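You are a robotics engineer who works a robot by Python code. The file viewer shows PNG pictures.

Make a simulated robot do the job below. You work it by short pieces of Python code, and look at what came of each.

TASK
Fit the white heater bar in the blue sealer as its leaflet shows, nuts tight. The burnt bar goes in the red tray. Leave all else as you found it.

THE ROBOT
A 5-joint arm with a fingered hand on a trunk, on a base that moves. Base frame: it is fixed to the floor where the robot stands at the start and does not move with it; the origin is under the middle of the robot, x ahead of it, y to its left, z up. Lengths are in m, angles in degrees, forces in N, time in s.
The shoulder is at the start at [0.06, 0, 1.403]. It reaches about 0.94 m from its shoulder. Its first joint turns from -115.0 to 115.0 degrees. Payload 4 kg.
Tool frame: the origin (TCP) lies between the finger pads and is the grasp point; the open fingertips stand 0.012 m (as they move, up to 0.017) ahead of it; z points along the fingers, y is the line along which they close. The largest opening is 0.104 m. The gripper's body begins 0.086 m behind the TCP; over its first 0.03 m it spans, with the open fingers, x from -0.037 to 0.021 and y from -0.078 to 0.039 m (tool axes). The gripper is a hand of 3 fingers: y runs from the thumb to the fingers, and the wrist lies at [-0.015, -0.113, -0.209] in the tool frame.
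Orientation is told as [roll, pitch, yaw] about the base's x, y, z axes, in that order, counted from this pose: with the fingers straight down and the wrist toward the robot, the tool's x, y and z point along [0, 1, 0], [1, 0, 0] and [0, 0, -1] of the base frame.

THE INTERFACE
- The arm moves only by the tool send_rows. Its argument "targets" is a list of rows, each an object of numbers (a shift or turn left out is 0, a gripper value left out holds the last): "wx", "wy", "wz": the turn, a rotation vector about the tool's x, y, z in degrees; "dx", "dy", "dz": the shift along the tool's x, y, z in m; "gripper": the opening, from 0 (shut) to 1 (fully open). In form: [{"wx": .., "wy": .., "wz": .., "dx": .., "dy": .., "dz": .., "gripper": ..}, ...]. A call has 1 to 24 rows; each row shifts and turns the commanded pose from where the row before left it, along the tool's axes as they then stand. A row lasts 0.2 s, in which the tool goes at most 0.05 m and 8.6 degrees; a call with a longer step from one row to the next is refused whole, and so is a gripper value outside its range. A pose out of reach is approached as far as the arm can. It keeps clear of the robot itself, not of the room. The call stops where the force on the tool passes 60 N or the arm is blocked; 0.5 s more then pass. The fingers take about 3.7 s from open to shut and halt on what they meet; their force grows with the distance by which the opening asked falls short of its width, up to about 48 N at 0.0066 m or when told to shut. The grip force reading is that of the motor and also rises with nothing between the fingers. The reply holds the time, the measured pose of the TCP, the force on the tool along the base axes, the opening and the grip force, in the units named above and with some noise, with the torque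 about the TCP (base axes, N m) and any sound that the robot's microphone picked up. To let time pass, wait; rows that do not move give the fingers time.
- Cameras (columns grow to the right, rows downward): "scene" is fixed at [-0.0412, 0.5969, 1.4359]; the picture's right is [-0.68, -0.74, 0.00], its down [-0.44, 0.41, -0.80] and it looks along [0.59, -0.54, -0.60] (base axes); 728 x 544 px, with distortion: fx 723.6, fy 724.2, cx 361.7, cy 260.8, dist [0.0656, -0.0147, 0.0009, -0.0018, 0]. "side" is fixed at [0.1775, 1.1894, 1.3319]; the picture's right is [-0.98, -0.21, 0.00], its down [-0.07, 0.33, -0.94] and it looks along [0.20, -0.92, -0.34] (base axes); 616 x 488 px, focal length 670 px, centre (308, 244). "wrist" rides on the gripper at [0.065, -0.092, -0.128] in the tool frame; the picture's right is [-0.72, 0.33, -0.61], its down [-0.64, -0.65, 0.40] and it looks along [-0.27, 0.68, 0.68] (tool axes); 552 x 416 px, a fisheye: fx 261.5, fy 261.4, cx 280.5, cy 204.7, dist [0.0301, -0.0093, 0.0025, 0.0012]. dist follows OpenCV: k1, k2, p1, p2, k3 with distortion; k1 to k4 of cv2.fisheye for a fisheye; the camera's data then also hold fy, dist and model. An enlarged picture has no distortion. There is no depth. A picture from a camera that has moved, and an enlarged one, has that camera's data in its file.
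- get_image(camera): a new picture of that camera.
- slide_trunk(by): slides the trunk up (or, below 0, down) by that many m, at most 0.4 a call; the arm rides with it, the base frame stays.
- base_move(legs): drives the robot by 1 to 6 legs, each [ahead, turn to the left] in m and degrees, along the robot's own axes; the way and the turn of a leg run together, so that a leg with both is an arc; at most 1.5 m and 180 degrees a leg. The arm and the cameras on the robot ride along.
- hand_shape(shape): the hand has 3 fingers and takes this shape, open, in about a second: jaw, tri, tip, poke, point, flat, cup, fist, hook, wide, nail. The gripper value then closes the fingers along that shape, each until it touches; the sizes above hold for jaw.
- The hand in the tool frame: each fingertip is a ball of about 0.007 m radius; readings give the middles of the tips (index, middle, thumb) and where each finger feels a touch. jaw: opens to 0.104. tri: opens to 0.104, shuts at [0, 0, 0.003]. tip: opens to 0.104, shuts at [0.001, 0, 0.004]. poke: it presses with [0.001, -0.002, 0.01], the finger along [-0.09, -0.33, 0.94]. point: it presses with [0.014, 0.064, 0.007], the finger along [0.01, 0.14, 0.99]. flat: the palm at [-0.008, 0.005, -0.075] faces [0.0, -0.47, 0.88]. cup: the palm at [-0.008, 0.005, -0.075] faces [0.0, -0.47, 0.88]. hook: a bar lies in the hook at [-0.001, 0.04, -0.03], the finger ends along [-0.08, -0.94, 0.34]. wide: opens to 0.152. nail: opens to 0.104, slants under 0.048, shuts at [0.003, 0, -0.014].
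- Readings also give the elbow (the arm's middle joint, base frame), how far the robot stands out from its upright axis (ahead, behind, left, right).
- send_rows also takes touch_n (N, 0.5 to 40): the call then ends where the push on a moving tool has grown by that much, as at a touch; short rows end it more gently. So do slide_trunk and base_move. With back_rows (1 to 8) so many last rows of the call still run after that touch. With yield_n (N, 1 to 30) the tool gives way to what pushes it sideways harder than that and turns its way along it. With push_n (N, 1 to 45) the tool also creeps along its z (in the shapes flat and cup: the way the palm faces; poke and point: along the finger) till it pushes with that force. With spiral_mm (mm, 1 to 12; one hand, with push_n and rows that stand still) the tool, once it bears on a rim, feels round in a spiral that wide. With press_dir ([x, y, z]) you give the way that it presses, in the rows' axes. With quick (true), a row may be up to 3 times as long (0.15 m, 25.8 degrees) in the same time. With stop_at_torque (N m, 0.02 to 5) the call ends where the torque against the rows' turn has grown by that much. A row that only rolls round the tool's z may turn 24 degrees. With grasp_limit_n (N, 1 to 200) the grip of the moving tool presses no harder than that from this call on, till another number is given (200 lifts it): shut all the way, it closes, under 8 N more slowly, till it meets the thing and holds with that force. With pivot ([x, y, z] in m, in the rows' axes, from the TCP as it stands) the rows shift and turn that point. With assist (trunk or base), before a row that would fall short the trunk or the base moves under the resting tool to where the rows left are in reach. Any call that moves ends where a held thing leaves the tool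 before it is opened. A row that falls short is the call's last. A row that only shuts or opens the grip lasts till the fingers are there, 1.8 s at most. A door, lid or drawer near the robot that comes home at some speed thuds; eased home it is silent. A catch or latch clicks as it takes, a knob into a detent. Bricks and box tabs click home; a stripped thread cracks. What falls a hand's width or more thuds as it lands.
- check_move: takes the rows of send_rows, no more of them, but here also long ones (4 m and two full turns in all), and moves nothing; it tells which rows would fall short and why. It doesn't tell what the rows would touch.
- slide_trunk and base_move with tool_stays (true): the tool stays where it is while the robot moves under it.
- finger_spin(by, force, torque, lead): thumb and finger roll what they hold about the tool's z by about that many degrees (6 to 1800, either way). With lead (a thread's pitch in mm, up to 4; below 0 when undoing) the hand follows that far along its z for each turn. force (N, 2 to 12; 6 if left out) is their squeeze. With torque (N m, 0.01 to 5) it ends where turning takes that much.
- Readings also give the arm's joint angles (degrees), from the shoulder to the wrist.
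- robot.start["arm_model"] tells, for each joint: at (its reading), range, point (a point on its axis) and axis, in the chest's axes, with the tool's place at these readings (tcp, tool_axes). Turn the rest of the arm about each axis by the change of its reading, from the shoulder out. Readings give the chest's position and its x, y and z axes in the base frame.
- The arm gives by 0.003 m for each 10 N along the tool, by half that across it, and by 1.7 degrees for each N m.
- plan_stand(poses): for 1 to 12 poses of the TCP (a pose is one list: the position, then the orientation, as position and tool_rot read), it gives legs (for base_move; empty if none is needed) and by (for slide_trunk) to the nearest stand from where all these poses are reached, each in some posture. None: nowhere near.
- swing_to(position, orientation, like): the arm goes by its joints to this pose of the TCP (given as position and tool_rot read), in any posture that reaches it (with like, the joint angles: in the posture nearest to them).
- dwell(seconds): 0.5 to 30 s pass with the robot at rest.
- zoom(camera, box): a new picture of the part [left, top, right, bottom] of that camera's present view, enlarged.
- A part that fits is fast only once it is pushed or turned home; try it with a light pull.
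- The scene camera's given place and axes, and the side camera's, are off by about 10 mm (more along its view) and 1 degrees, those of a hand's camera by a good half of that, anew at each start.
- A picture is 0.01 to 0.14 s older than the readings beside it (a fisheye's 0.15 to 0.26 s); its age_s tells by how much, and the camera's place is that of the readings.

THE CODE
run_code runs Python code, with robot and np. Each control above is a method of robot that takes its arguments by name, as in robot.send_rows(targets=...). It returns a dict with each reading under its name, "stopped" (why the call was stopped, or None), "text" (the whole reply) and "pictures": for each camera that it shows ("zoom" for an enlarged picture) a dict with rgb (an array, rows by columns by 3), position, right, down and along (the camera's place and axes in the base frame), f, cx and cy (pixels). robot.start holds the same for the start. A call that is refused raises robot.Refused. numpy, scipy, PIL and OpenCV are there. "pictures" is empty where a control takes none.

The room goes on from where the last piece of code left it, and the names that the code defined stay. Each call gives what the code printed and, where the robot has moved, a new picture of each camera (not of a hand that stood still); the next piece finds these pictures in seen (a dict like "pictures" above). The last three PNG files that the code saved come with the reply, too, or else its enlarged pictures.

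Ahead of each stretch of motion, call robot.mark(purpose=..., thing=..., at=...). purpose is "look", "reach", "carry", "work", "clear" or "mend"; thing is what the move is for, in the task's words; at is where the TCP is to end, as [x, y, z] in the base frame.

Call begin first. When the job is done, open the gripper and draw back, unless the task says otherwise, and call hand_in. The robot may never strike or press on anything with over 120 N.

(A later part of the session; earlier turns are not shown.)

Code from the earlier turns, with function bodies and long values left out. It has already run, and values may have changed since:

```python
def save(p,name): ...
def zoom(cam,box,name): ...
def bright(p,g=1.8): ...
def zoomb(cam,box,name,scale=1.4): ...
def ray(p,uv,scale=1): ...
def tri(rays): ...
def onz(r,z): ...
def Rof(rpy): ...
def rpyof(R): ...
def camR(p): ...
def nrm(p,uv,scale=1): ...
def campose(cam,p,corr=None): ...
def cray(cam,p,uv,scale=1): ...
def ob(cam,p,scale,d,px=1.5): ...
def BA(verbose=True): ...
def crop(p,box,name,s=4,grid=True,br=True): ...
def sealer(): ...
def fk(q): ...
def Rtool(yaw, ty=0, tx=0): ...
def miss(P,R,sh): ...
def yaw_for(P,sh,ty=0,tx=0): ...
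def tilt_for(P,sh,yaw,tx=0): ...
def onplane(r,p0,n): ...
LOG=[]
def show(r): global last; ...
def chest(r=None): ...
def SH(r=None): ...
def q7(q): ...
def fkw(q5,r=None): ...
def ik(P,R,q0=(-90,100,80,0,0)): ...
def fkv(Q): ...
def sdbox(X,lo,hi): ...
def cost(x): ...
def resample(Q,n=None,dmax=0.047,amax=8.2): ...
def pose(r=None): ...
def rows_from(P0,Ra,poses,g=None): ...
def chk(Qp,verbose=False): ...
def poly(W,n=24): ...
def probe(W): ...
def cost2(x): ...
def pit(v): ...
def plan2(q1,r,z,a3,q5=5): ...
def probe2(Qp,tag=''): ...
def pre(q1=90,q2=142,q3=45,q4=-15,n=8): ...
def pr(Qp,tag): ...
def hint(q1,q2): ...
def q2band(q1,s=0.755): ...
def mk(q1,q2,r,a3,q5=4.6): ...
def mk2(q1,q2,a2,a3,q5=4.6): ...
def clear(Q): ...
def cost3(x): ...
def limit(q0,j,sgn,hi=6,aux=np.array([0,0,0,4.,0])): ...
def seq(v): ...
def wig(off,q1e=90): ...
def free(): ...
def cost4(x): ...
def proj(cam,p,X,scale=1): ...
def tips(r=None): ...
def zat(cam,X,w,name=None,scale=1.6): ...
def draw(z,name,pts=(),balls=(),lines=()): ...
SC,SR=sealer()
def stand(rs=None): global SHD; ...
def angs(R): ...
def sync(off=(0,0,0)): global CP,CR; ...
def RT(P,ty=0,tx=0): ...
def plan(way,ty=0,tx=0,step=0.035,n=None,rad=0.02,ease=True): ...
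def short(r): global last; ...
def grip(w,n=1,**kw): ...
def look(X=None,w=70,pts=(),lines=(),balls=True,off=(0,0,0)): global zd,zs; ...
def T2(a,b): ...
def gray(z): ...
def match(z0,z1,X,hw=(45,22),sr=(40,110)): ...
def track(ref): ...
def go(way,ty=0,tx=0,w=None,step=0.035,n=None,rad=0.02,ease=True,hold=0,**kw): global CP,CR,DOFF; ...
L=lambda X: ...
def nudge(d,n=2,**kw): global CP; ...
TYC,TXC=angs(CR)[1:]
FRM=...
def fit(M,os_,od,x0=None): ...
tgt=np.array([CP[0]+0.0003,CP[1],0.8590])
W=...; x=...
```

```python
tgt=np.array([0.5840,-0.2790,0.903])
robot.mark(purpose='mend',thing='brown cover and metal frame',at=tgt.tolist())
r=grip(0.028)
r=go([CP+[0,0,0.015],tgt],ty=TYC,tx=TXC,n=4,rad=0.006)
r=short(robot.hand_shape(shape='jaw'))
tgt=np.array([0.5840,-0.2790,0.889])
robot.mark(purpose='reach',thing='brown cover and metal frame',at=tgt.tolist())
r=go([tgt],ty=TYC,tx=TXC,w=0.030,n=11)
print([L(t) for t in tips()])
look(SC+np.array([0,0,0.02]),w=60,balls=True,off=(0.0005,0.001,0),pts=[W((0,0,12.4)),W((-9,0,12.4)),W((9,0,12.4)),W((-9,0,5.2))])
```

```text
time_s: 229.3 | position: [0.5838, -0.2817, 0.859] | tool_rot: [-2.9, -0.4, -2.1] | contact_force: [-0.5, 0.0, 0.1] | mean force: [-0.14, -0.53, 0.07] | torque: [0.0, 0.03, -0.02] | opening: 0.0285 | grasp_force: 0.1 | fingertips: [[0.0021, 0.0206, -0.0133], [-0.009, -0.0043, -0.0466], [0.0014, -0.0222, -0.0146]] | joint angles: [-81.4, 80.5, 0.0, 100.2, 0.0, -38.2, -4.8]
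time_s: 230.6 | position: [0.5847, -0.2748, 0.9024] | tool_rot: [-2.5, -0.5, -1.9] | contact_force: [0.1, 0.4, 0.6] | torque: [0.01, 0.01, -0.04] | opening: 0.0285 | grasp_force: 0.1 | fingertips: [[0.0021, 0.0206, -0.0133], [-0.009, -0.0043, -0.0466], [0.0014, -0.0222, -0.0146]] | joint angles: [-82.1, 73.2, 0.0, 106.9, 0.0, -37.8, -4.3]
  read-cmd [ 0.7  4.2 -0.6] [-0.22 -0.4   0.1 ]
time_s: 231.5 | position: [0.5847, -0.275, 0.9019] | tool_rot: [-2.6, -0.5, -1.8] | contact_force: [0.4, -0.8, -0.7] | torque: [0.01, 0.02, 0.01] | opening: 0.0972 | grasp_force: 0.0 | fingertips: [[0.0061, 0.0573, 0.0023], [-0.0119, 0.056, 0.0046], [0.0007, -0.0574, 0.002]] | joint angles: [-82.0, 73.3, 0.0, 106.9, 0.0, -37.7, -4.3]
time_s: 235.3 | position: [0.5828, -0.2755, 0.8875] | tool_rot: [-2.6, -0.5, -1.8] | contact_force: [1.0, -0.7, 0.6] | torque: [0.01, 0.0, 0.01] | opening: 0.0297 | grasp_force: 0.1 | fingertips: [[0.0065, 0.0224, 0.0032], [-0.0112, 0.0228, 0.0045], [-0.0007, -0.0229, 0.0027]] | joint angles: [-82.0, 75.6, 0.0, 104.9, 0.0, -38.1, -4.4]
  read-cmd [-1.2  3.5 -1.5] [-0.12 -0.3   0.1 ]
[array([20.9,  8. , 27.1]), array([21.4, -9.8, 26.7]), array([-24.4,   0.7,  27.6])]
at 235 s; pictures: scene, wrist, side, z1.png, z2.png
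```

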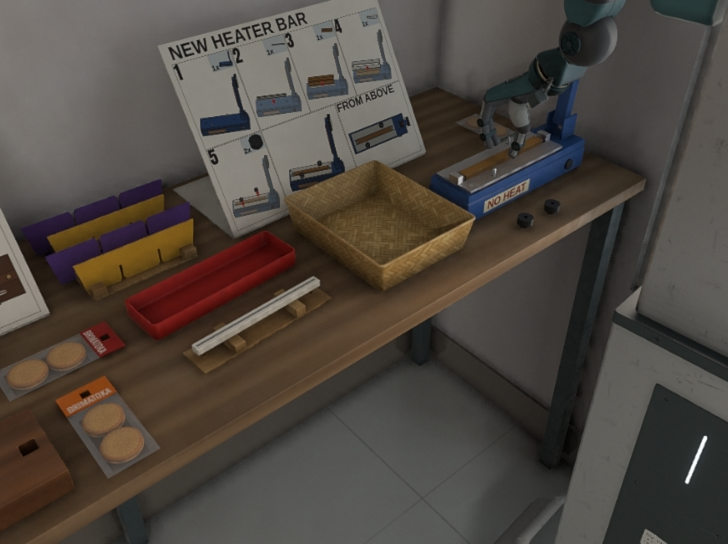

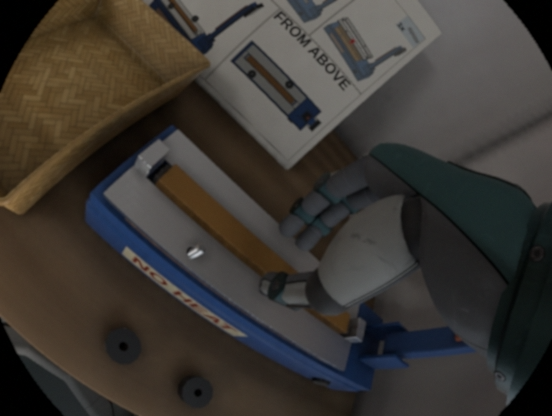

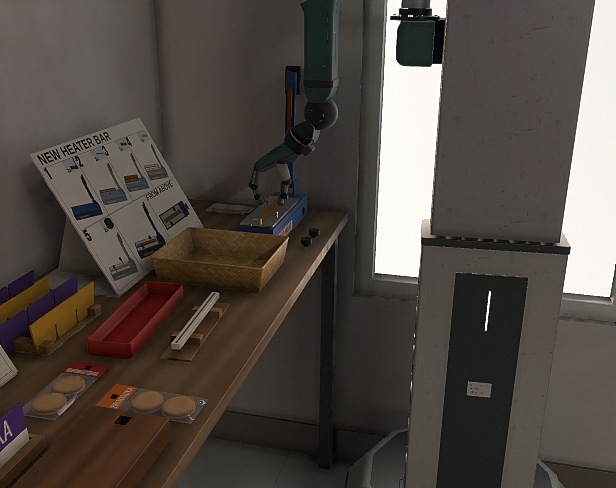

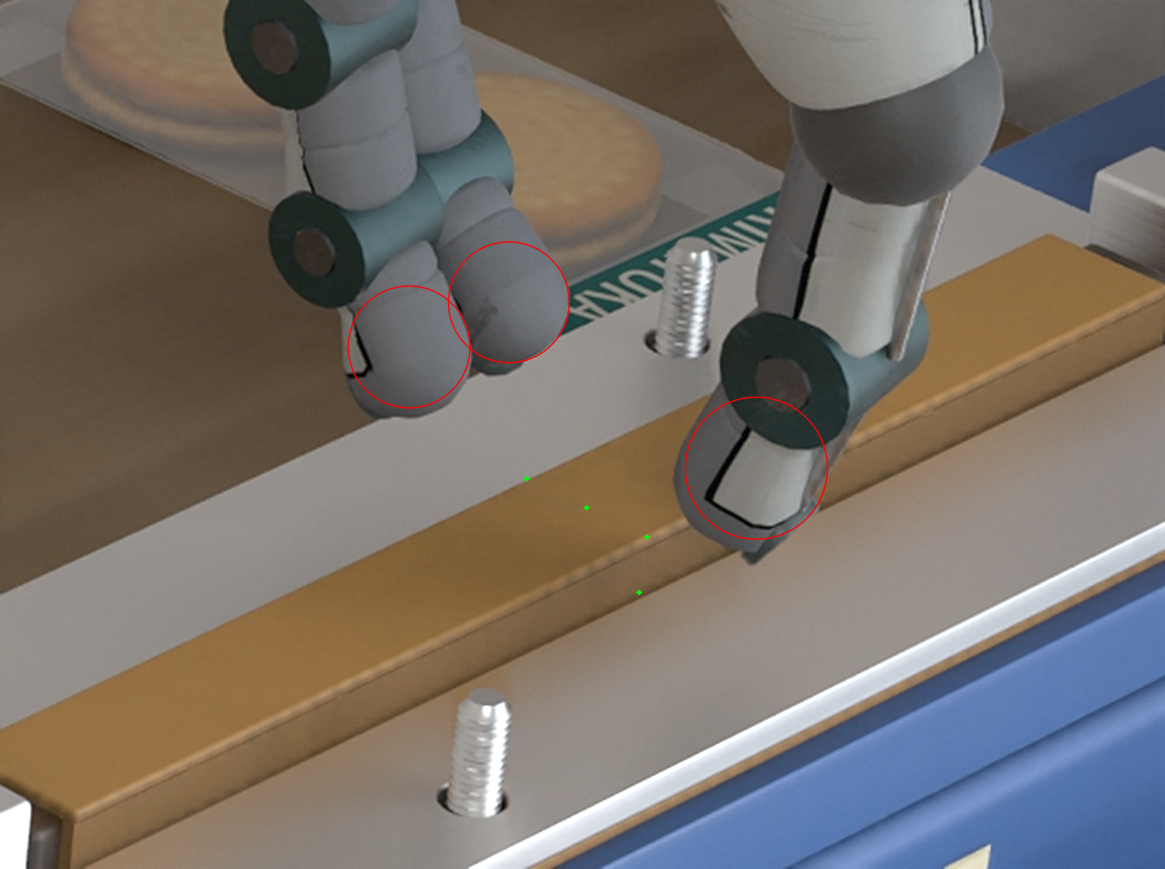

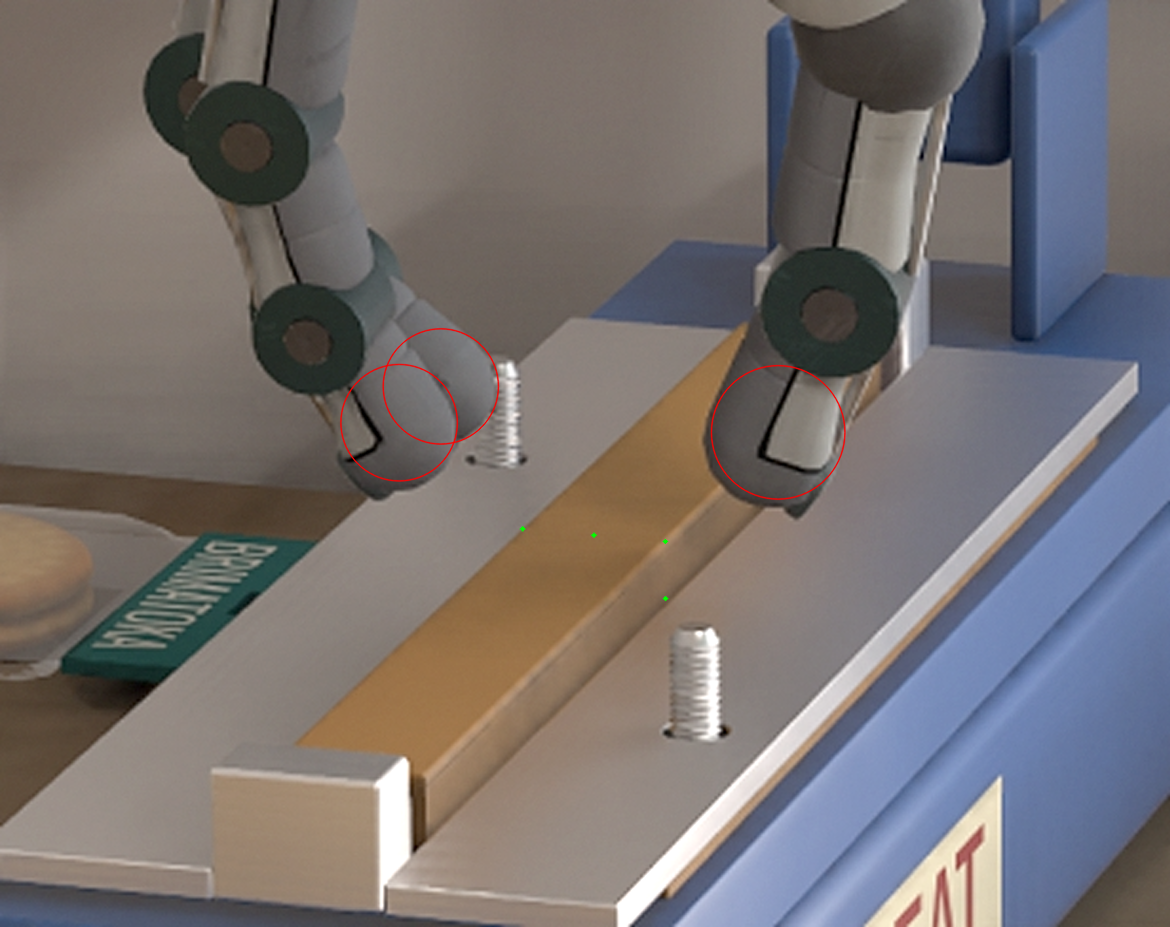

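```python
tgt=CP+[0.0005,-0.0007,-0.0132]
robot.mark(purpose='reach',thing='brown cover and metal frame',at=tgt.tolist())
r=go([tgt],ty=TYC,tx=TXC,w=0.024,n=5,touch_n=4)
print([L(t) for t in tips()])
r=grip(0.0,grasp_limit_n=20,push_n=4)
print([L(t) for t in tips()])
look(SC+np.array([0,0,0.02]),w=60,balls=True,off=(0.0005,0.001,0),pts=[W((0,0,12.4)),W((-9,0,12.4)),W((9,0,12.4)),W((-9,0,5.2))])
```

```text
time_s: 237.1 | position: [0.5846, -0.2762, 0.8753] | tool_rot: [-2.6, -0.5, -1.8] | contact_force: [-0.3, 0.3, 1.5] | torque: [0.01, 0.04, 0.05] | opening: 0.0259 | grasp_force: 0.1 | fingertips: [[0.0061, 0.0191, 0.0042], [-0.0108, 0.02, 0.0025], [-0.0003, -0.0196, 0.0039]] | touch: [-, -, [0.0037, -0.0231, 0.0123]] | joint angles: [-82.0, 77.6, 0.0, 102.9, 0.0, -38.1, -4.3] | stopped in row 5: the force on the tool changed by as much as was asked; the commanded pose now lies on the row's line, as far along as the tool got
  (synced) stopped in row 5: the force on the tool changed by as much as was asked; the commanded pose now lies on the row's line, as far along as the tool got [ 0.5858 -0.2797  0.8768]
[array([19.5,  6.9, 13.9]), array([20.4, -9.9, 16.4]), array([-19.2,   0.4,  14.2])]
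time_s: 238.3 | position: [0.584, -0.278, 0.877] | tool_rot: [-2.6, -0.6, -1.9] | contact_force: [-0.9, -0.2, 6.1] | torque: [-0.02, 0.03, 0.02] | opening: 0.0144 | grasp_force: 5.1 | fingertips: [[0.0063, 0.0132, 0.0042], [-0.0108, 0.0125, 0.0031], [-0.0001, -0.0124, 0.0024]] | touch: [[0.0055, 0.0069, 0.0075], [-0.0099, 0.008, 0.0068], [0.0006, -0.0098, 0.0063]] | joint angles: [-81.9, 77.4, 0.0, 103.1, 0.0, -38.2, -4.4]
[array([13. ,  5.2, 15.6]), array([ 12.4, -11.8,  17.5]), array([-12.6,  -1.1,  17.4])]
at 238 s; pictures: scene, wrist, side, z1.png, z2.png
```

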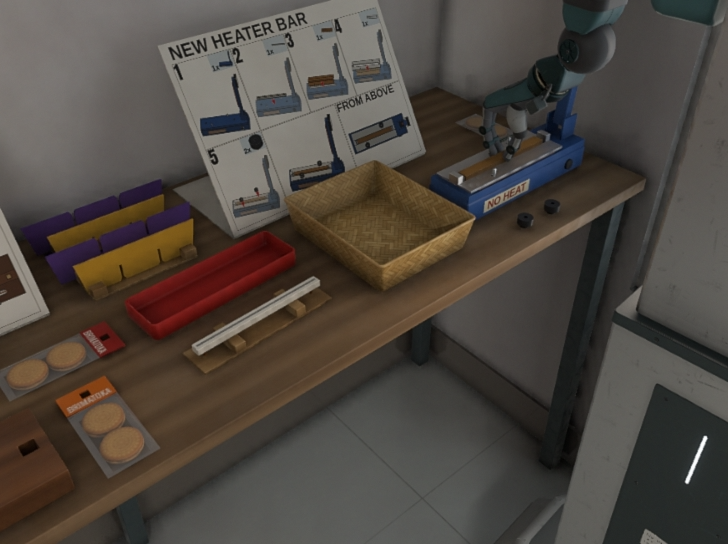

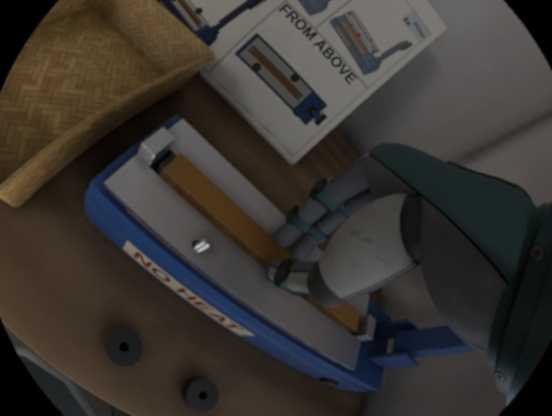

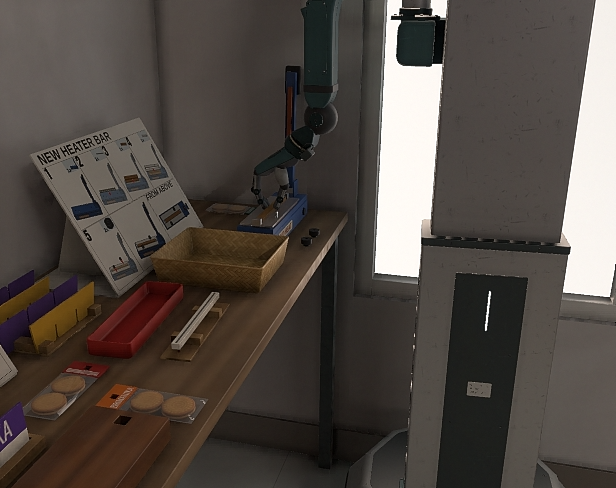

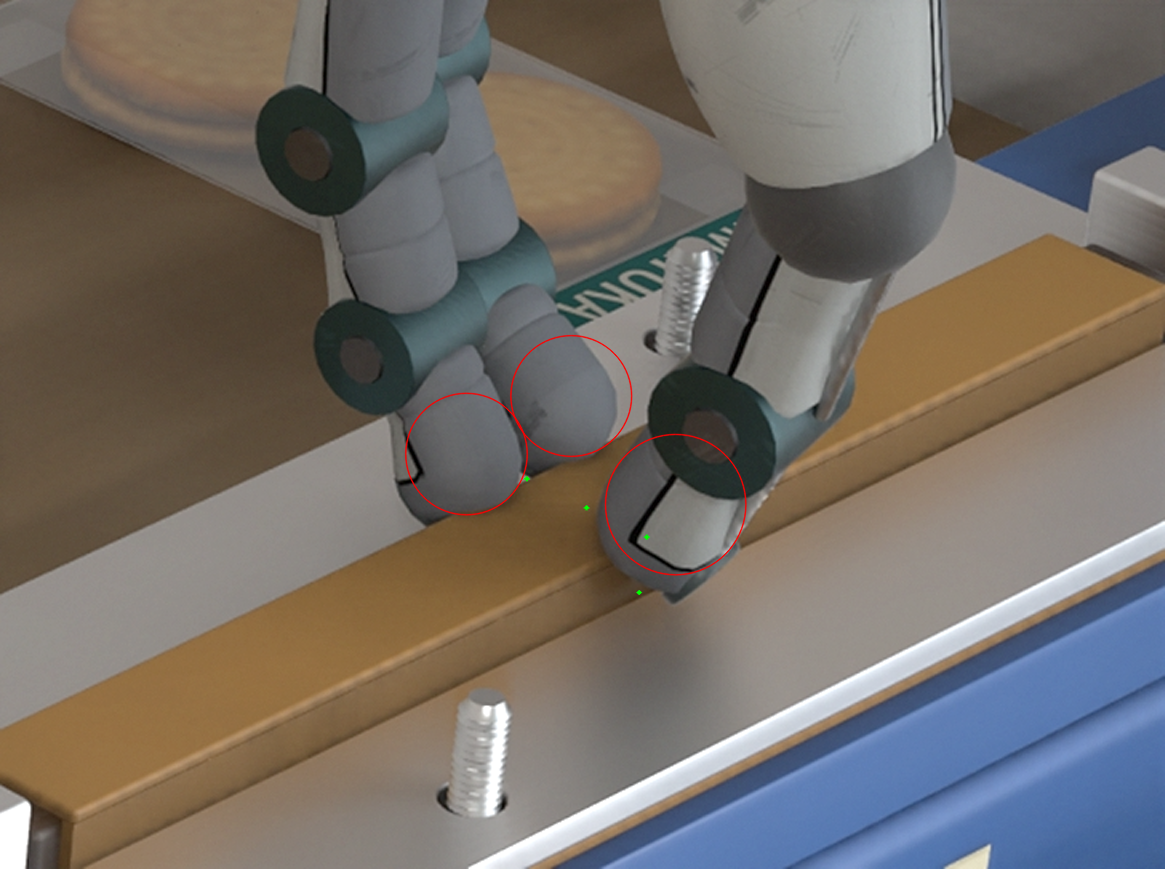

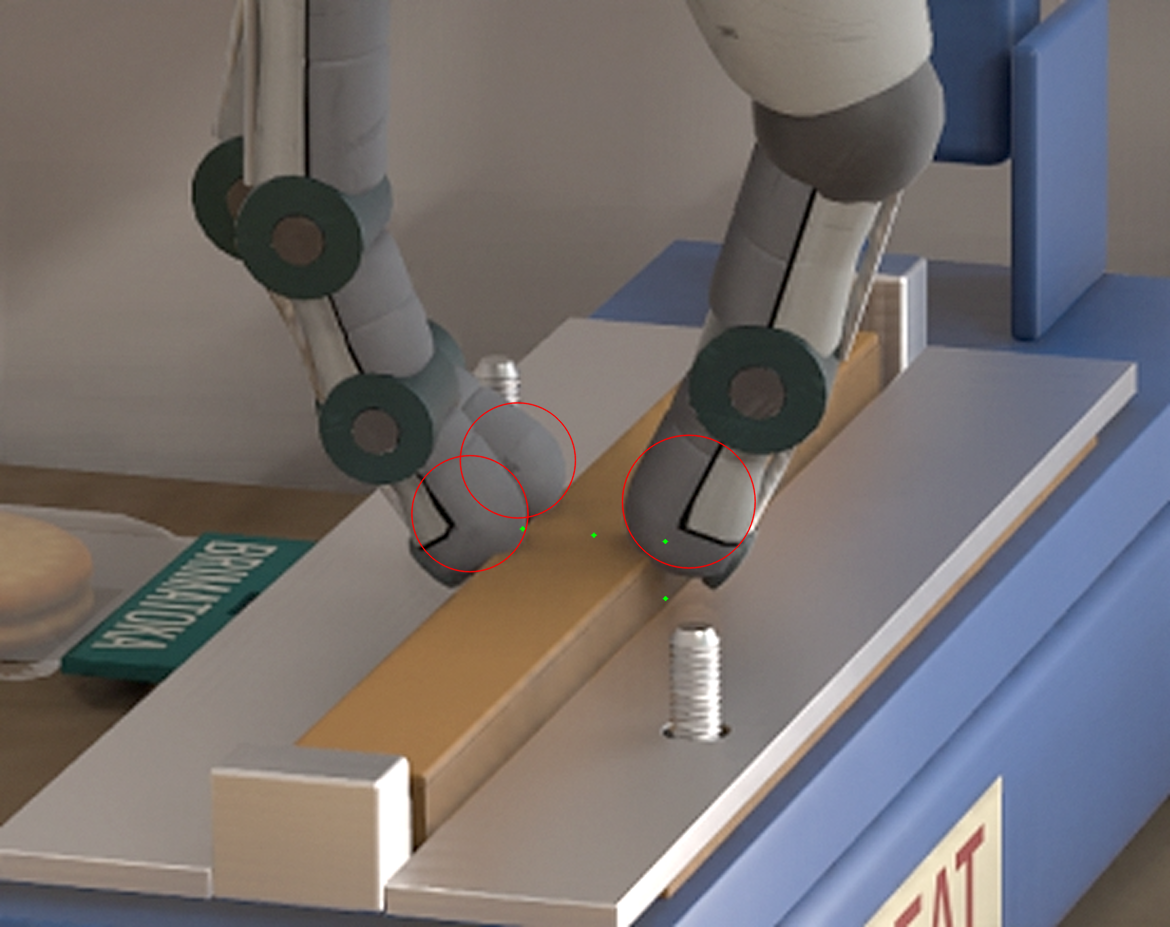

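```python
for r_ in LOG[-32:]:
    P_,R_=pose(r_); tp=[L(t).tolist() for t in tips(r_)]
    tc=r_.get('touch')
    d=None if tc is None else [None if t is None else ((np.array(t)-f)*1000).round(1).tolist() for t,f in zip(tc,r_['fingertips'])]
    print(r_.get('time_s'),'z%.4f'%P_[2],'op',r_['opening'],'g',r_['grasp_force'],'F',r_['contact_force'],tp,d)
```

```text
191.2 z0.8158 op 0.0203 g 7.9 F [0.4, 0.1, -1.1] [[-84.9, -23.1, -44.9], [-104.0, -29.7, 17.9], [-118.2, -16.1, -43.7]] [[0.0, -3.6, 0.1], None, [-0.9, 6.2, 0.4]]
192.5 z0.8156 op 0.0332 g 0.1 F [0.3, 0.3, 0.2] [[-76.0, -24.7, -45.7], [-104.3, -29.4, 7.8], [-125.1, -17.4, -44.2]] None
194.6 z0.8993 op 0.0899 g 0.0 F [0.4, 0.1, 0.3] [[52.5, 1.6, 38.7], [-4.9, -5.4, 89.7], [-53.3, 1.0, 38.5]] None
195.5 z0.8993 op 0.0957 g 0.0 F [-0.7, 0.1, -0.4] [[57.6, 7.3, 39.5], [55.3, -9.8, 38.5], [-59.4, 1.3, 39.1]] None
196.6 z0.8784 op 0.0839 g 0.1 F [0.3, 0.4, 0.9] [[48.9, 6.1, 17.0], [50.5, -11.6, 18.5], [-51.6, -1.5, 18.8]] None
197.7 z0.8686 op 0.084 g 0.1 F [0.6, 0.2, -0.3] [[49.0, 6.7, 7.2], [50.6, -11.0, 8.7], [-51.5, -0.9, 9.0]] None
198.9 z0.8727 op 0.0673 g 4.2 F [-2.6, -0.3, 8.5] [[39.9, 5.6, 11.8], [40.8, -11.4, 12.6], [-41.6, -0.8, 11.6]] [[-0.1, -2.5, 4.6], [-0.7, -3.0, 3.7], [0.8, 3.7, 4.8]]
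201.1 z0.8738 op 0.0801 g 0.0 F [-0.6, 1.0, -0.2] [[46.2, 5.3, 13.4], [46.1, -11.4, 14.6], [-47.8, -0.7, 13.0]] None
202.2 z0.8653 op 0.0798 g 0.0 F [-0.6, -0.3, 0.8] [[45.9, 4.5, 4.8], [45.8, -12.2, 6.0], [-48.1, -1.5, 4.6]] [None, None, [-1.0, 5.1, 4.5]]
203.4 z0.8646 op 0.0786 g 4.6 F [-2.8, 1.2, 7.4] [[44.6, 6.0, 3.6], [45.3, -11.0, 4.9], [-47.7, -0.2, 3.8]] [[-0.4, -3.6, 2.7], [-0.2, -4.7, 3.2], [-0.1, 4.5, 2.9]]
204.2 z0.8652 op 0.0785 g 4.8 F [-2.0, 0.2, 4.2] [[45.2, 4.2, 4.1], [45.9, -12.8, 5.4], [-47.1, -2.0, 4.5]] [[-0.3, -3.9, 2.9], [0.1, -5.2, 4.5], [0.8, 4.8, 3.5]]
206.1 z0.8674 op 0.0828 g 0.0 F [-0.2, 0.8, -0.6] [[48.7, 5.7, 5.7], [49.2, -12.0, 7.1], [-47.6, -0.8, 6.6]] None
207.3 z0.8669 op 0.0749 g 5.1 F [-2.1, 0.6, 10.2] [[43.3, 5.2, 6.2], [43.2, -12.0, 7.8], [-46.4, -0.3, 7.0]] [[-0.1, -1.7, 4.9], [0.4, -2.0, 5.3], [-0.3, 3.3, 5.0]]
208.5 z0.8679 op 0.0692 g 12.0 F [0.0, -0.6, 1.0] [[41.7, 5.6, 6.9], [41.6, -11.0, 7.6], [-44.1, -0.7, 6.6]] [[-0.1, -4.6, -0.6], [-0.2, -3.3, 2.1], [0.5, 4.7, 0.1]]
209.7 z0.8855 op 0.0364 g 0.1 F [-0.4, 0.7, 0.6] [[24.9, 5.4, 25.3], [27.5, -12.5, 25.9], [-19.8, -0.8, 26.5]] None
210.9 z0.8909 op 0.0591 g 0.1 F [0.7, 0.4, 0.0] [[36.3, 2.7, 28.9], [37.0, -14.6, 30.2], [-37.6, -3.3, 30.2]] None
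211.8 z0.8908 op 0.0917 g 0.1 F [0.3, 0.1, -0.7] [[58.0, -2.4, 32.3], [-3.6, -9.8, 76.4], [-58.7, -2.8, 31.2]] None
215.9 z0.8862 op 0.0285 g 0.1 F [-0.1, -0.2, 0.5] [[20.3, -0.7, 42.9], [-4.3, -10.0, 76.2], [-21.6, -0.9, 44.5]] None
217.4 z0.8592 op 0.0285 g 0.1 F [0.0, 0.5, -0.7] [[18.5, -1.5, 15.9], [-6.1, -10.7, 49.2], [-23.5, -1.7, 17.5]] None
218.4 z0.8570 op 0.0285 g 0.1 F [0.0, -0.8, 1.9] [[19.4, -0.5, 13.7], [-5.2, -9.7, 47.0], [-22.5, -0.6, 15.3]] [[3.3, -3.2, 7.1], None, None]
220.1 z0.8574 op 0.0138 g 15.3 F [0.4, -0.5, 3.2] [[13.4, 0.1, 14.3], [-5.0, -10.1, 55.3], [-16.1, -0.7, 14.8]] [[-2.8, -5.1, 4.7], None, [-1.6, 4.5, 4.0]]
221.3 z0.8617 op 0.0126 g 14.4 F [0.0, 0.1, -2.6] [[12.7, -2.2, 17.6], [-3.9, -11.3, 63.2], [-16.0, -2.7, 19.1]] [[-2.7, -5.0, 4.2], None, [-2.1, 5.7, 5.5]]
222.1 z0.8705 op 0.0127 g 14.6 F [0.7, -0.4, -1.9] [[12.8, -0.1, 26.4], [-3.8, -9.2, 72.0], [-15.9, -0.6, 27.9]] [[-2.7, -5.5, 4.4], None, [-2.2, 5.9, 5.8]]
224.2 z0.8903 op 0.0125 g 15.1 F [-0.7, 0.3, -1.1] [[12.0, -0.3, 46.2], [-4.6, -9.4, 91.8], [-17.5, 0.8, 47.2]] [[-3.9, -5.0, 5.3], None, [-3.3, 6.1, 5.5]]
225.4 z0.8757 op 0.0125 g 14.6 F [-0.6, -0.8, -2.2] [[12.5, -0.4, 31.6], [-4.0, -9.6, 77.2], [-17.0, 0.7, 32.7]] [[-3.2, -5.5, 4.5], None, [-3.7, 5.9, 6.0]]
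226.9 z0.8581 op 0.0125 g 15.4 F [-0.8, -1.4, 3.2] [[13.0, 0.7, 14.0], [-2.8, -8.5, 59.7], [-15.4, 0.2, 15.4]] [[-3.7, -5.0, 4.5], None, [-3.1, 5.1, 5.7]]
229.3 z0.8590 op 0.0285 g 0.1 F [-0.5, 0.0, 0.1] [[20.2, -1.9, 15.3], [-4.9, -11.2, 48.9], [-22.6, -2.4, 16.3]] None
230.6 z0.9024 op 0.0285 g 0.1 F [0.1, 0.4, 0.6] [[20.9, 5.0, 58.7], [-4.3, -4.6, 92.3], [-21.9, 4.3, 59.7]] None
231.5 z0.9019 op 0.0972 g 0.0 F [0.4, -0.8, -0.7] [[57.7, 8.3, 42.8], [56.5, -9.8, 41.3], [-57.0, 2.5, 42.3]] None
235.3 z0.8875 op 0.0297 g 0.1 F [1.0, -0.7, 0.6] [[20.9, 8.0, 27.1], [21.4, -9.8, 26.7], [-24.4, 0.7, 27.6]] None
237.1 z0.8753 op 0.0259 g 0.1 F [-0.3, 0.3, 1.5] [[19.5, 6.9, 13.9], [20.4, -9.9, 16.4], [-19.2, 0.4, 14.2]] [None, None, [4.0, -3.5, 8.4]]
238.3 z0.8770 op 0.0144 g 5.1 F [-0.9, -0.2, 6.1] [[13.0, 5.2, 15.6], [12.4, -11.8, 17.5], [-12.6, -1.1, 17.4]] [[-0.8, -6.3, 3.3], [0.9, -4.5, 3.7], [0.7, 2.6, 3.9]]
at 238 s; pictures: none, as the robot has not moved
```

```python
CP=np.array([0.5845,-0.2797,0.8767]); CR=RT(CP,TYC,TXC)
tgt=np.array([0.5850,-0.2809,0.8625])
robot.mark(purpose='mend',thing='brown cover and metal frame',at=tgt.tolist())
r=grip(0.026)
r=go([[0.5848,-0.2805,0.8925]],ty=TYC,tx=TXC,w=0.06,n=3)
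r=short(robot.hand_shape(shape='nail'))
robot.mark(purpose='reach',thing='brown cover and metal frame',at=tgt.tolist())
r=go([[0.5850,-0.2809,0.886]],ty=TYC,tx=TXC,w=0.027,n=10)
r=go([tgt],ty=TYC,tx=TXC,n=4)
print([L(t) for t in tips()])
look(SC+np.array([0,0,0.015]),w=50,balls=True,off=(0.0005,0.001,0),pts=[W((0,0,12.4)),W((-9,0,12.4)),W((9,0,12.4)),W((-9,0,5.2))])
```

```text
time_s: 240.3 | position: [0.5844, -0.2781, 0.8774] | tool_rot: [-2.6, -0.5, -1.8] | contact_force: [-0.2, 0.2, -1.3] | mean force: [-0.18, -0.07, 1.07] | torque: [0.0, -0.01, 0.02] | opening: 0.0257 | grasp_force: 0.0 | fingertips: [[0.0056, 0.0192, 0.0037], [-0.0116, 0.0199, 0.004], [-0.0002, -0.02, 0.0028]] | joint angles: [-81.9, 77.3, 0.0, 103.3, 0.0, -38.2, -4.4]
time_s: 241.1 | position: [0.5847, -0.2778, 0.8899] | tool_rot: [-2.6, -0.5, -1.9] | contact_force: [-0.5, -0.8, 0.6] | torque: [-0.02, 0.0, 0.0] | opening: 0.0582 | grasp_force: 0.2 | fingertips: [[0.006, 0.0371, 0.0043], [-0.0106, 0.0377, 0.004], [0.0002, -0.0377, 0.003]] | joint angles: [-81.9, 75.3, 0.0, 105.0, 0.0, -37.9, -4.5]
  read-cmd [-0.1  2.7 -2.6] [-0.05 -0.3   0.1 ]
time_s: 242.0 | position: [0.5846, -0.2778, 0.8897] | tool_rot: [-2.6, -0.5, -1.9] | contact_force: [1.1, 0.7, 0.0] | torque: [-0.03, 0.05, 0.02] | opening: 0.0923 | grasp_force: 0.1 | fingertips: [[-0.0005, 0.0577, 0.0023], [-0.009, -0.0025, -0.0432], [-0.0004, -0.0594, 0.0024]] | joint angles: [-81.9, 75.3, 0.0, 105.0, 0.0, -37.9, -4.5]
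time_s: 245.4 | position: [0.5844, -0.2795, 0.8831] | tool_rot: [-2.6, -0.5, -1.9] | contact_force: [0.1, -1.2, 0.2] | torque: [-0.05, -0.02, 0.0] | opening: 0.0283 | grasp_force: 0.0 | fingertips: [[0.0021, 0.0215, -0.0135], [-0.0094, -0.0036, -0.0473], [0.0014, -0.0221, -0.0152]] | joint angles: [-81.9, 76.3, 0.0, 104.1, 0.0, -38.0, -4.5]
  read-cmd [-0.6  1.4 -2.9] [-0.01 -0.3   0.1 ]
time_s: 246.7 | position: [0.5835, -0.2785, 0.8615] | tool_rot: [-2.6, -0.5, -1.9] | contact_force: [-0.1, 0.5, 0.5] | torque: [0.02, -0.04, -0.01] | opening: 0.0283 | grasp_force: 0.0 | fingertips: [[0.0021, 0.0215, -0.0135], [-0.0094, -0.0036, -0.0473], [0.0014, -0.0221, -0.0152]] | joint angles: [-81.9, 80.2, 0.0, 100.7, 0.0, -38.5, -4.5]
  read-cmd [-1.5  2.4 -1. ] [-0.01 -0.3   0.1 ]
[array([20.7,  1.3, 18. ]), array([-4.7, -8.7, 52.1]), array([-22.9,   0.6,  19.4])]
at 247 s; pictures: scene, wrist, side, z1.png, z2.png
```

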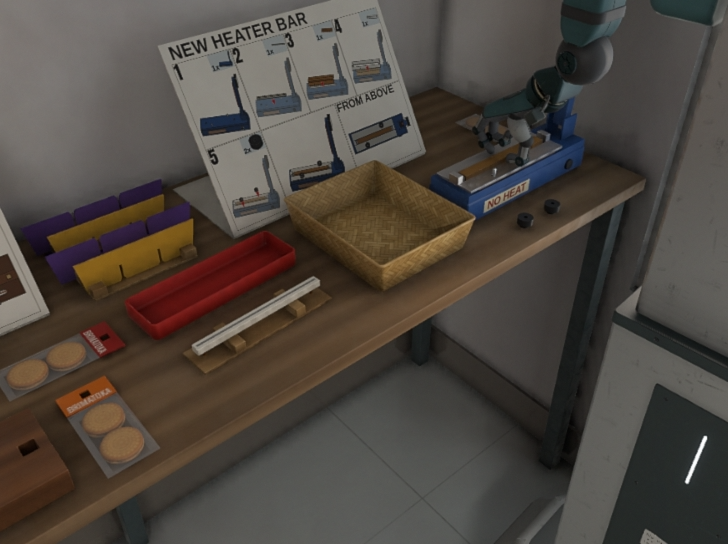

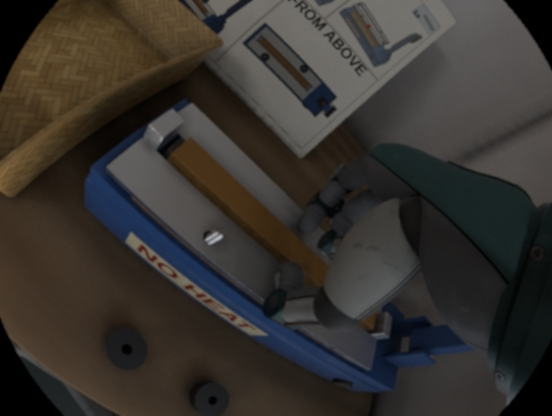

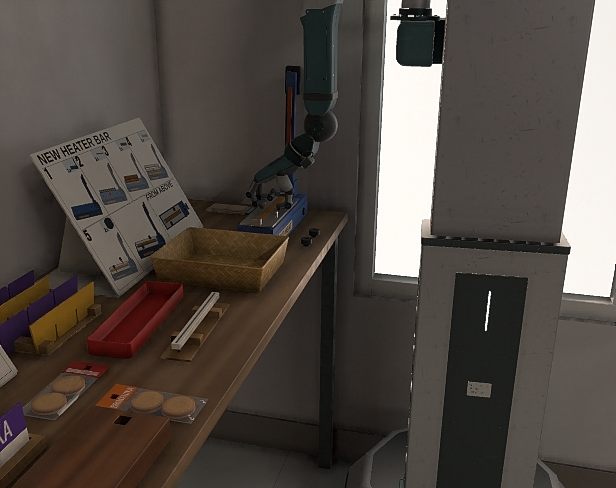

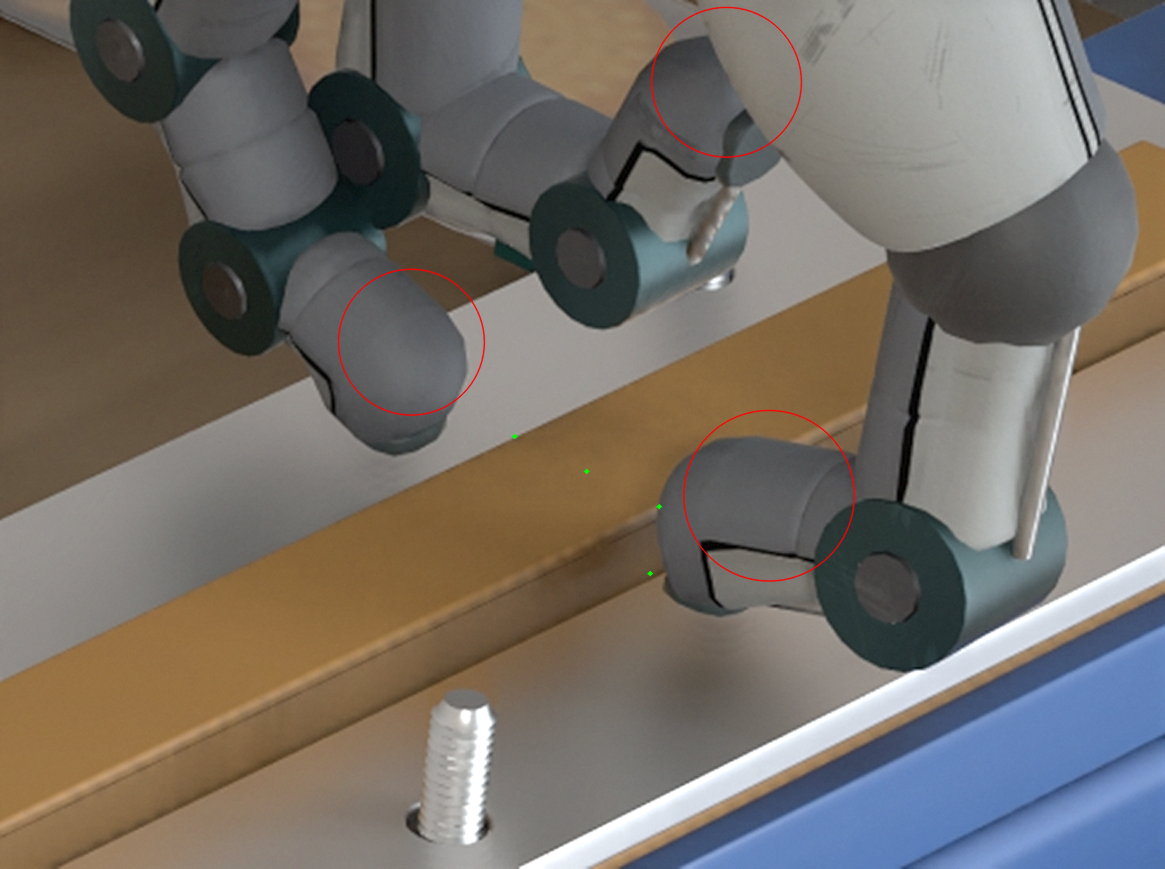

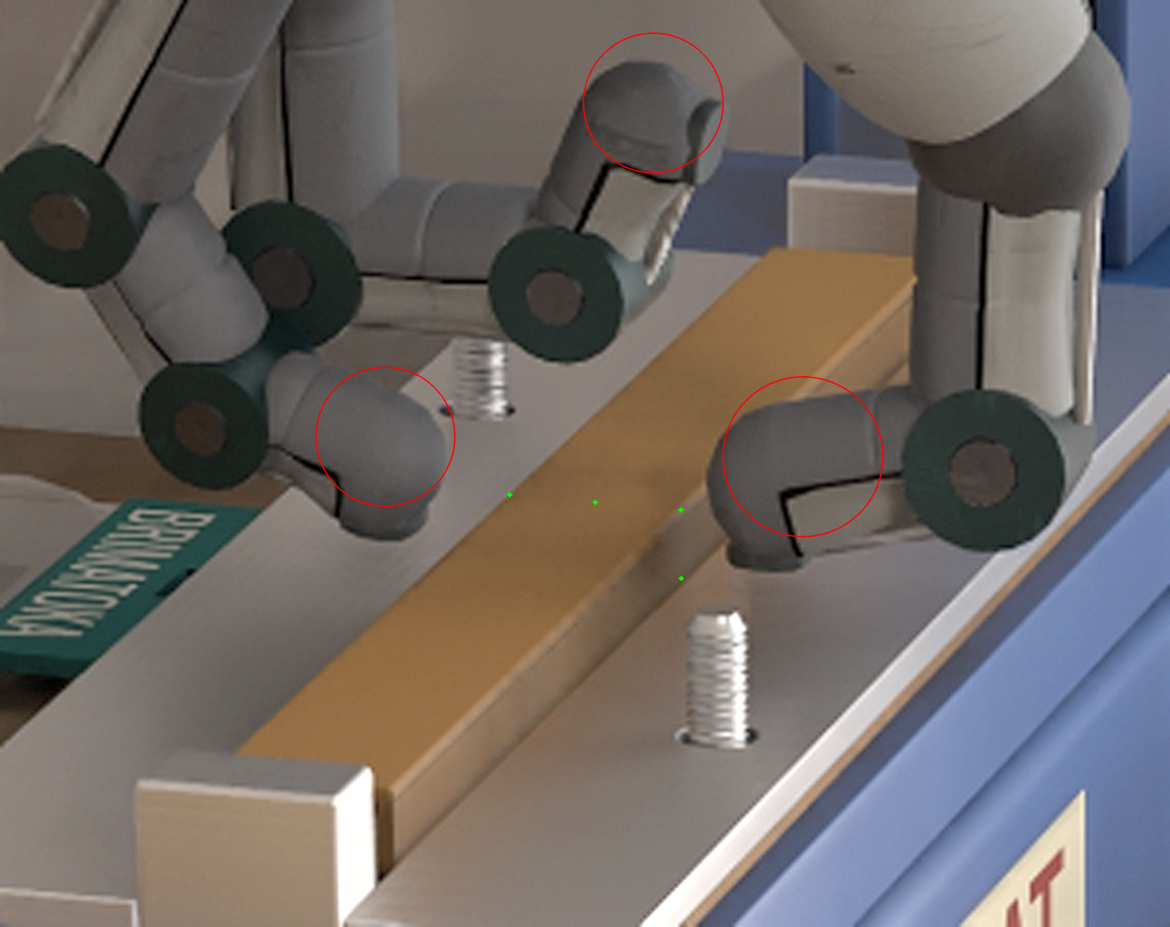

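```python
for a,b in [((392,366),(375,458)),((743,520),(789,480))]:
    t=T2(a,b); print(t, L(t[0] if isinstance(t,tuple) else t))
print(x)
```

```text
(array([ 0.606 , -0.2735,  0.8732]), np.float64(0.0001325028028793154)) [21.6  4.3 16.1]
(array([ 0.5626, -0.2722,  0.8745]), np.float64(6.581993638307258e-05)) [-21.7   4.1  17.4]
[-0.3795  0.9243  0.1236  0.1188  0.0206 -0.2189]
at 247 s; pictures: none, as the robot has not moved
```

```python
tgt=CP+[-0.0001,-0.0004,-0.0030]
robot.mark(purpose='reach',thing='brown cover and metal frame',at=tgt.tolist())
r=go([tgt],ty=TYC,tx=TXC,n=2); CP=tgt.copy(); CR=RT(CP,TYC,TXC)
r=grip(0.0,grasp_limit_n=35,push_n=3)
print([L(t) for t in tips()])
look(SC+np.array([0,0,0.015]),w=50,balls=False,pts=[W((0,0,12.4)),W((-9,0,12.4)),W((9,0,12.4)),W((-9,0,5.2))])
```

```text
time_s: 247.6 | position: [0.5832, -0.2786, 0.8565] | tool_rot: [-2.7, -0.5, -1.9] | contact_force: [-0.2, 0.4, 0.2] | torque: [-0.03, -0.01, -0.02] | opening: 0.0283 | grasp_force: 0.0 | fingertips: [[0.0021, 0.0215, -0.0135], [-0.0094, -0.0036, -0.0473], [0.0014, -0.0221, -0.0152]] | joint angles: [-81.8, 80.7, 0.0, 100.2, 0.0, -38.5, -4.5]
  read-cmd [-1.7  2.7 -3. ] [ 0.04 -0.2   0.1 ]
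time_s: 249.3 | position: [0.5853, -0.2779, 0.8576] | tool_rot: [-2.7, -0.5, -1.9] | contact_force: [-0.8, 0.7, 5.0] | torque: [0.0, 0.04, 0.09] | opening: 0.0113 | grasp_force: 35.1 | fingertips: [[0.0034, 0.0134, -0.0126], [-0.0088, -0.0042, -0.0549], [0.0035, -0.0155, -0.0153]] | touch: [[-0.0013, 0.0082, -0.0081], -, [-0.0001, -0.0102, -0.008]] | joint angles: [-81.7, 80.6, 0.0, 100.3, 0.0, -38.4, -4.6]
[array([14.4,  3.3, 13.1]), array([-3.6, -7. , 55.8]), array([-14.5,   3.4,  15.5])]
at 249 s; pictures: scene, wrist, side, z1.png, z2.png
```

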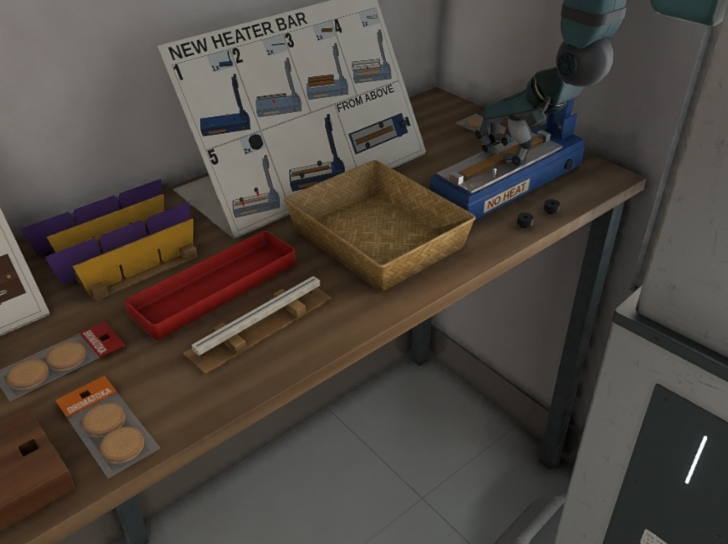

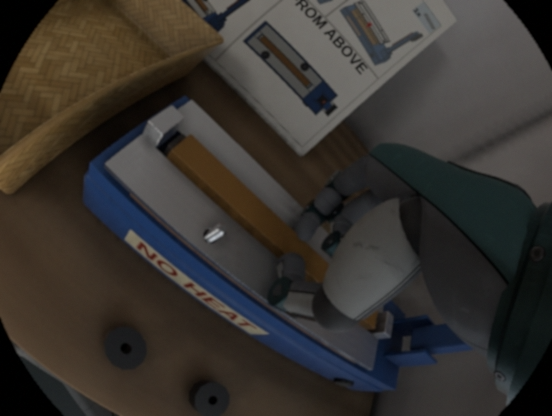

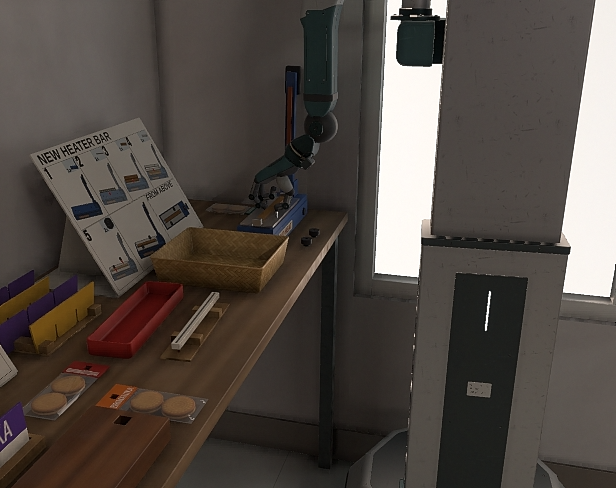

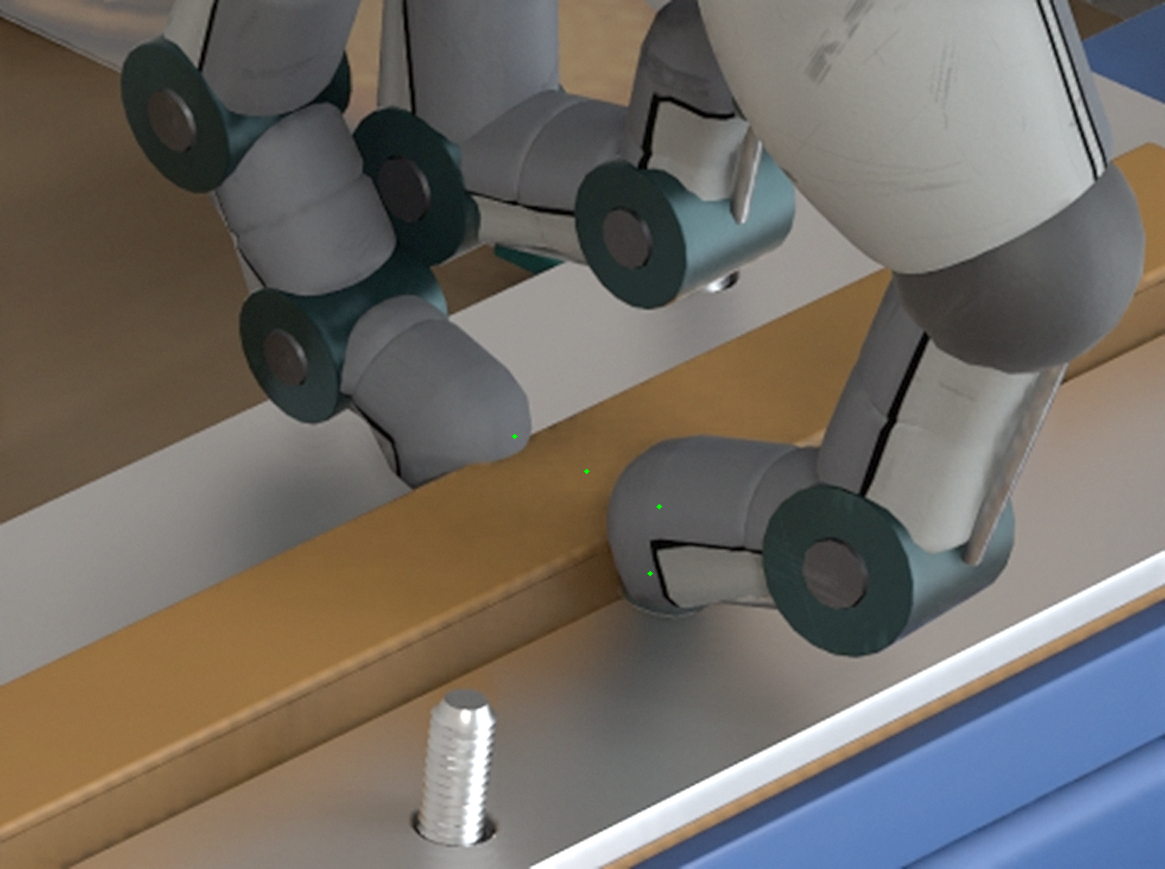

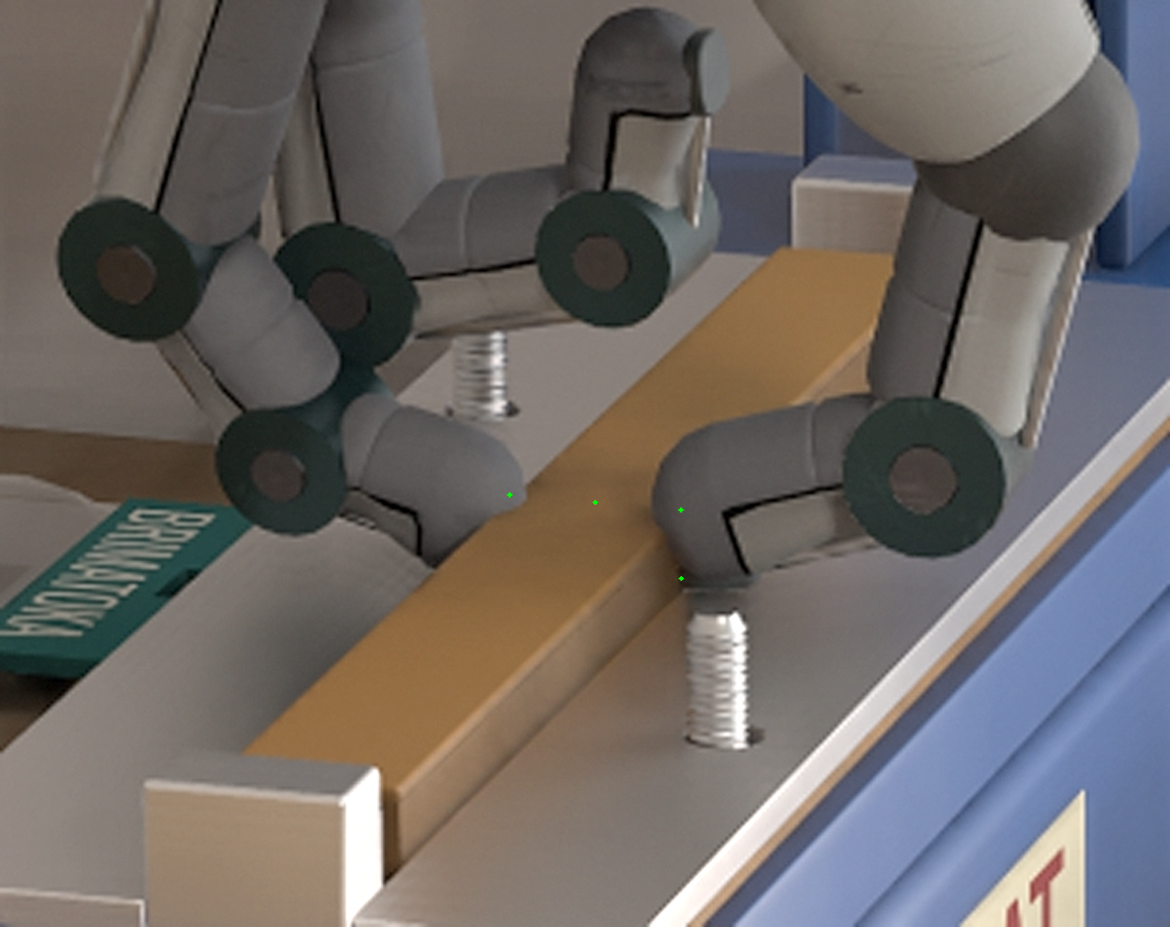

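```python
CP[2]=0.8580; CR=RT(CP,TYC,TXC)
GCV2=(CP.copy(),CR.copy())
robot.mark(purpose='carry',thing='brown cover and metal frame',at=[0.692,-0.267,0.801])
r=go([CP+[0.0008,0,0.003],CP+[0.0008,0,0.013]],ty=TYC,tx=TXC,n=3,rad=0.001)
look(SC+np.array([0,0,0.015]),w=105,balls=False)
```

```text
time_s: 250.3 | position: [0.5843, -0.2783, 0.8674] | tool_rot: [-2.7, -0.5, -1.8] | contact_force: [0.3, 0.1, -1.7] | torque: [0.0, 0.02, 0.06] | opening: 0.0103 | grasp_force: 34.8 | fingertips: [[0.0034, 0.0134, -0.0126], [-0.0083, -0.0031, -0.0589], [0.0031, -0.0156, -0.0143]] | touch: [[-0.0021, 0.0076, -0.0072], -, [0.0007, -0.0107, -0.008]] | joint angles: [-81.8, 78.9, 0.0, 101.7, 0.0, -38.2, -4.6]
  read-cmd [-1.4  3.  -3.6] [ 0.13 -0.2   0.1 ]
at 250 s; pictures: scene, wrist, side, z1.png, z2.png
```

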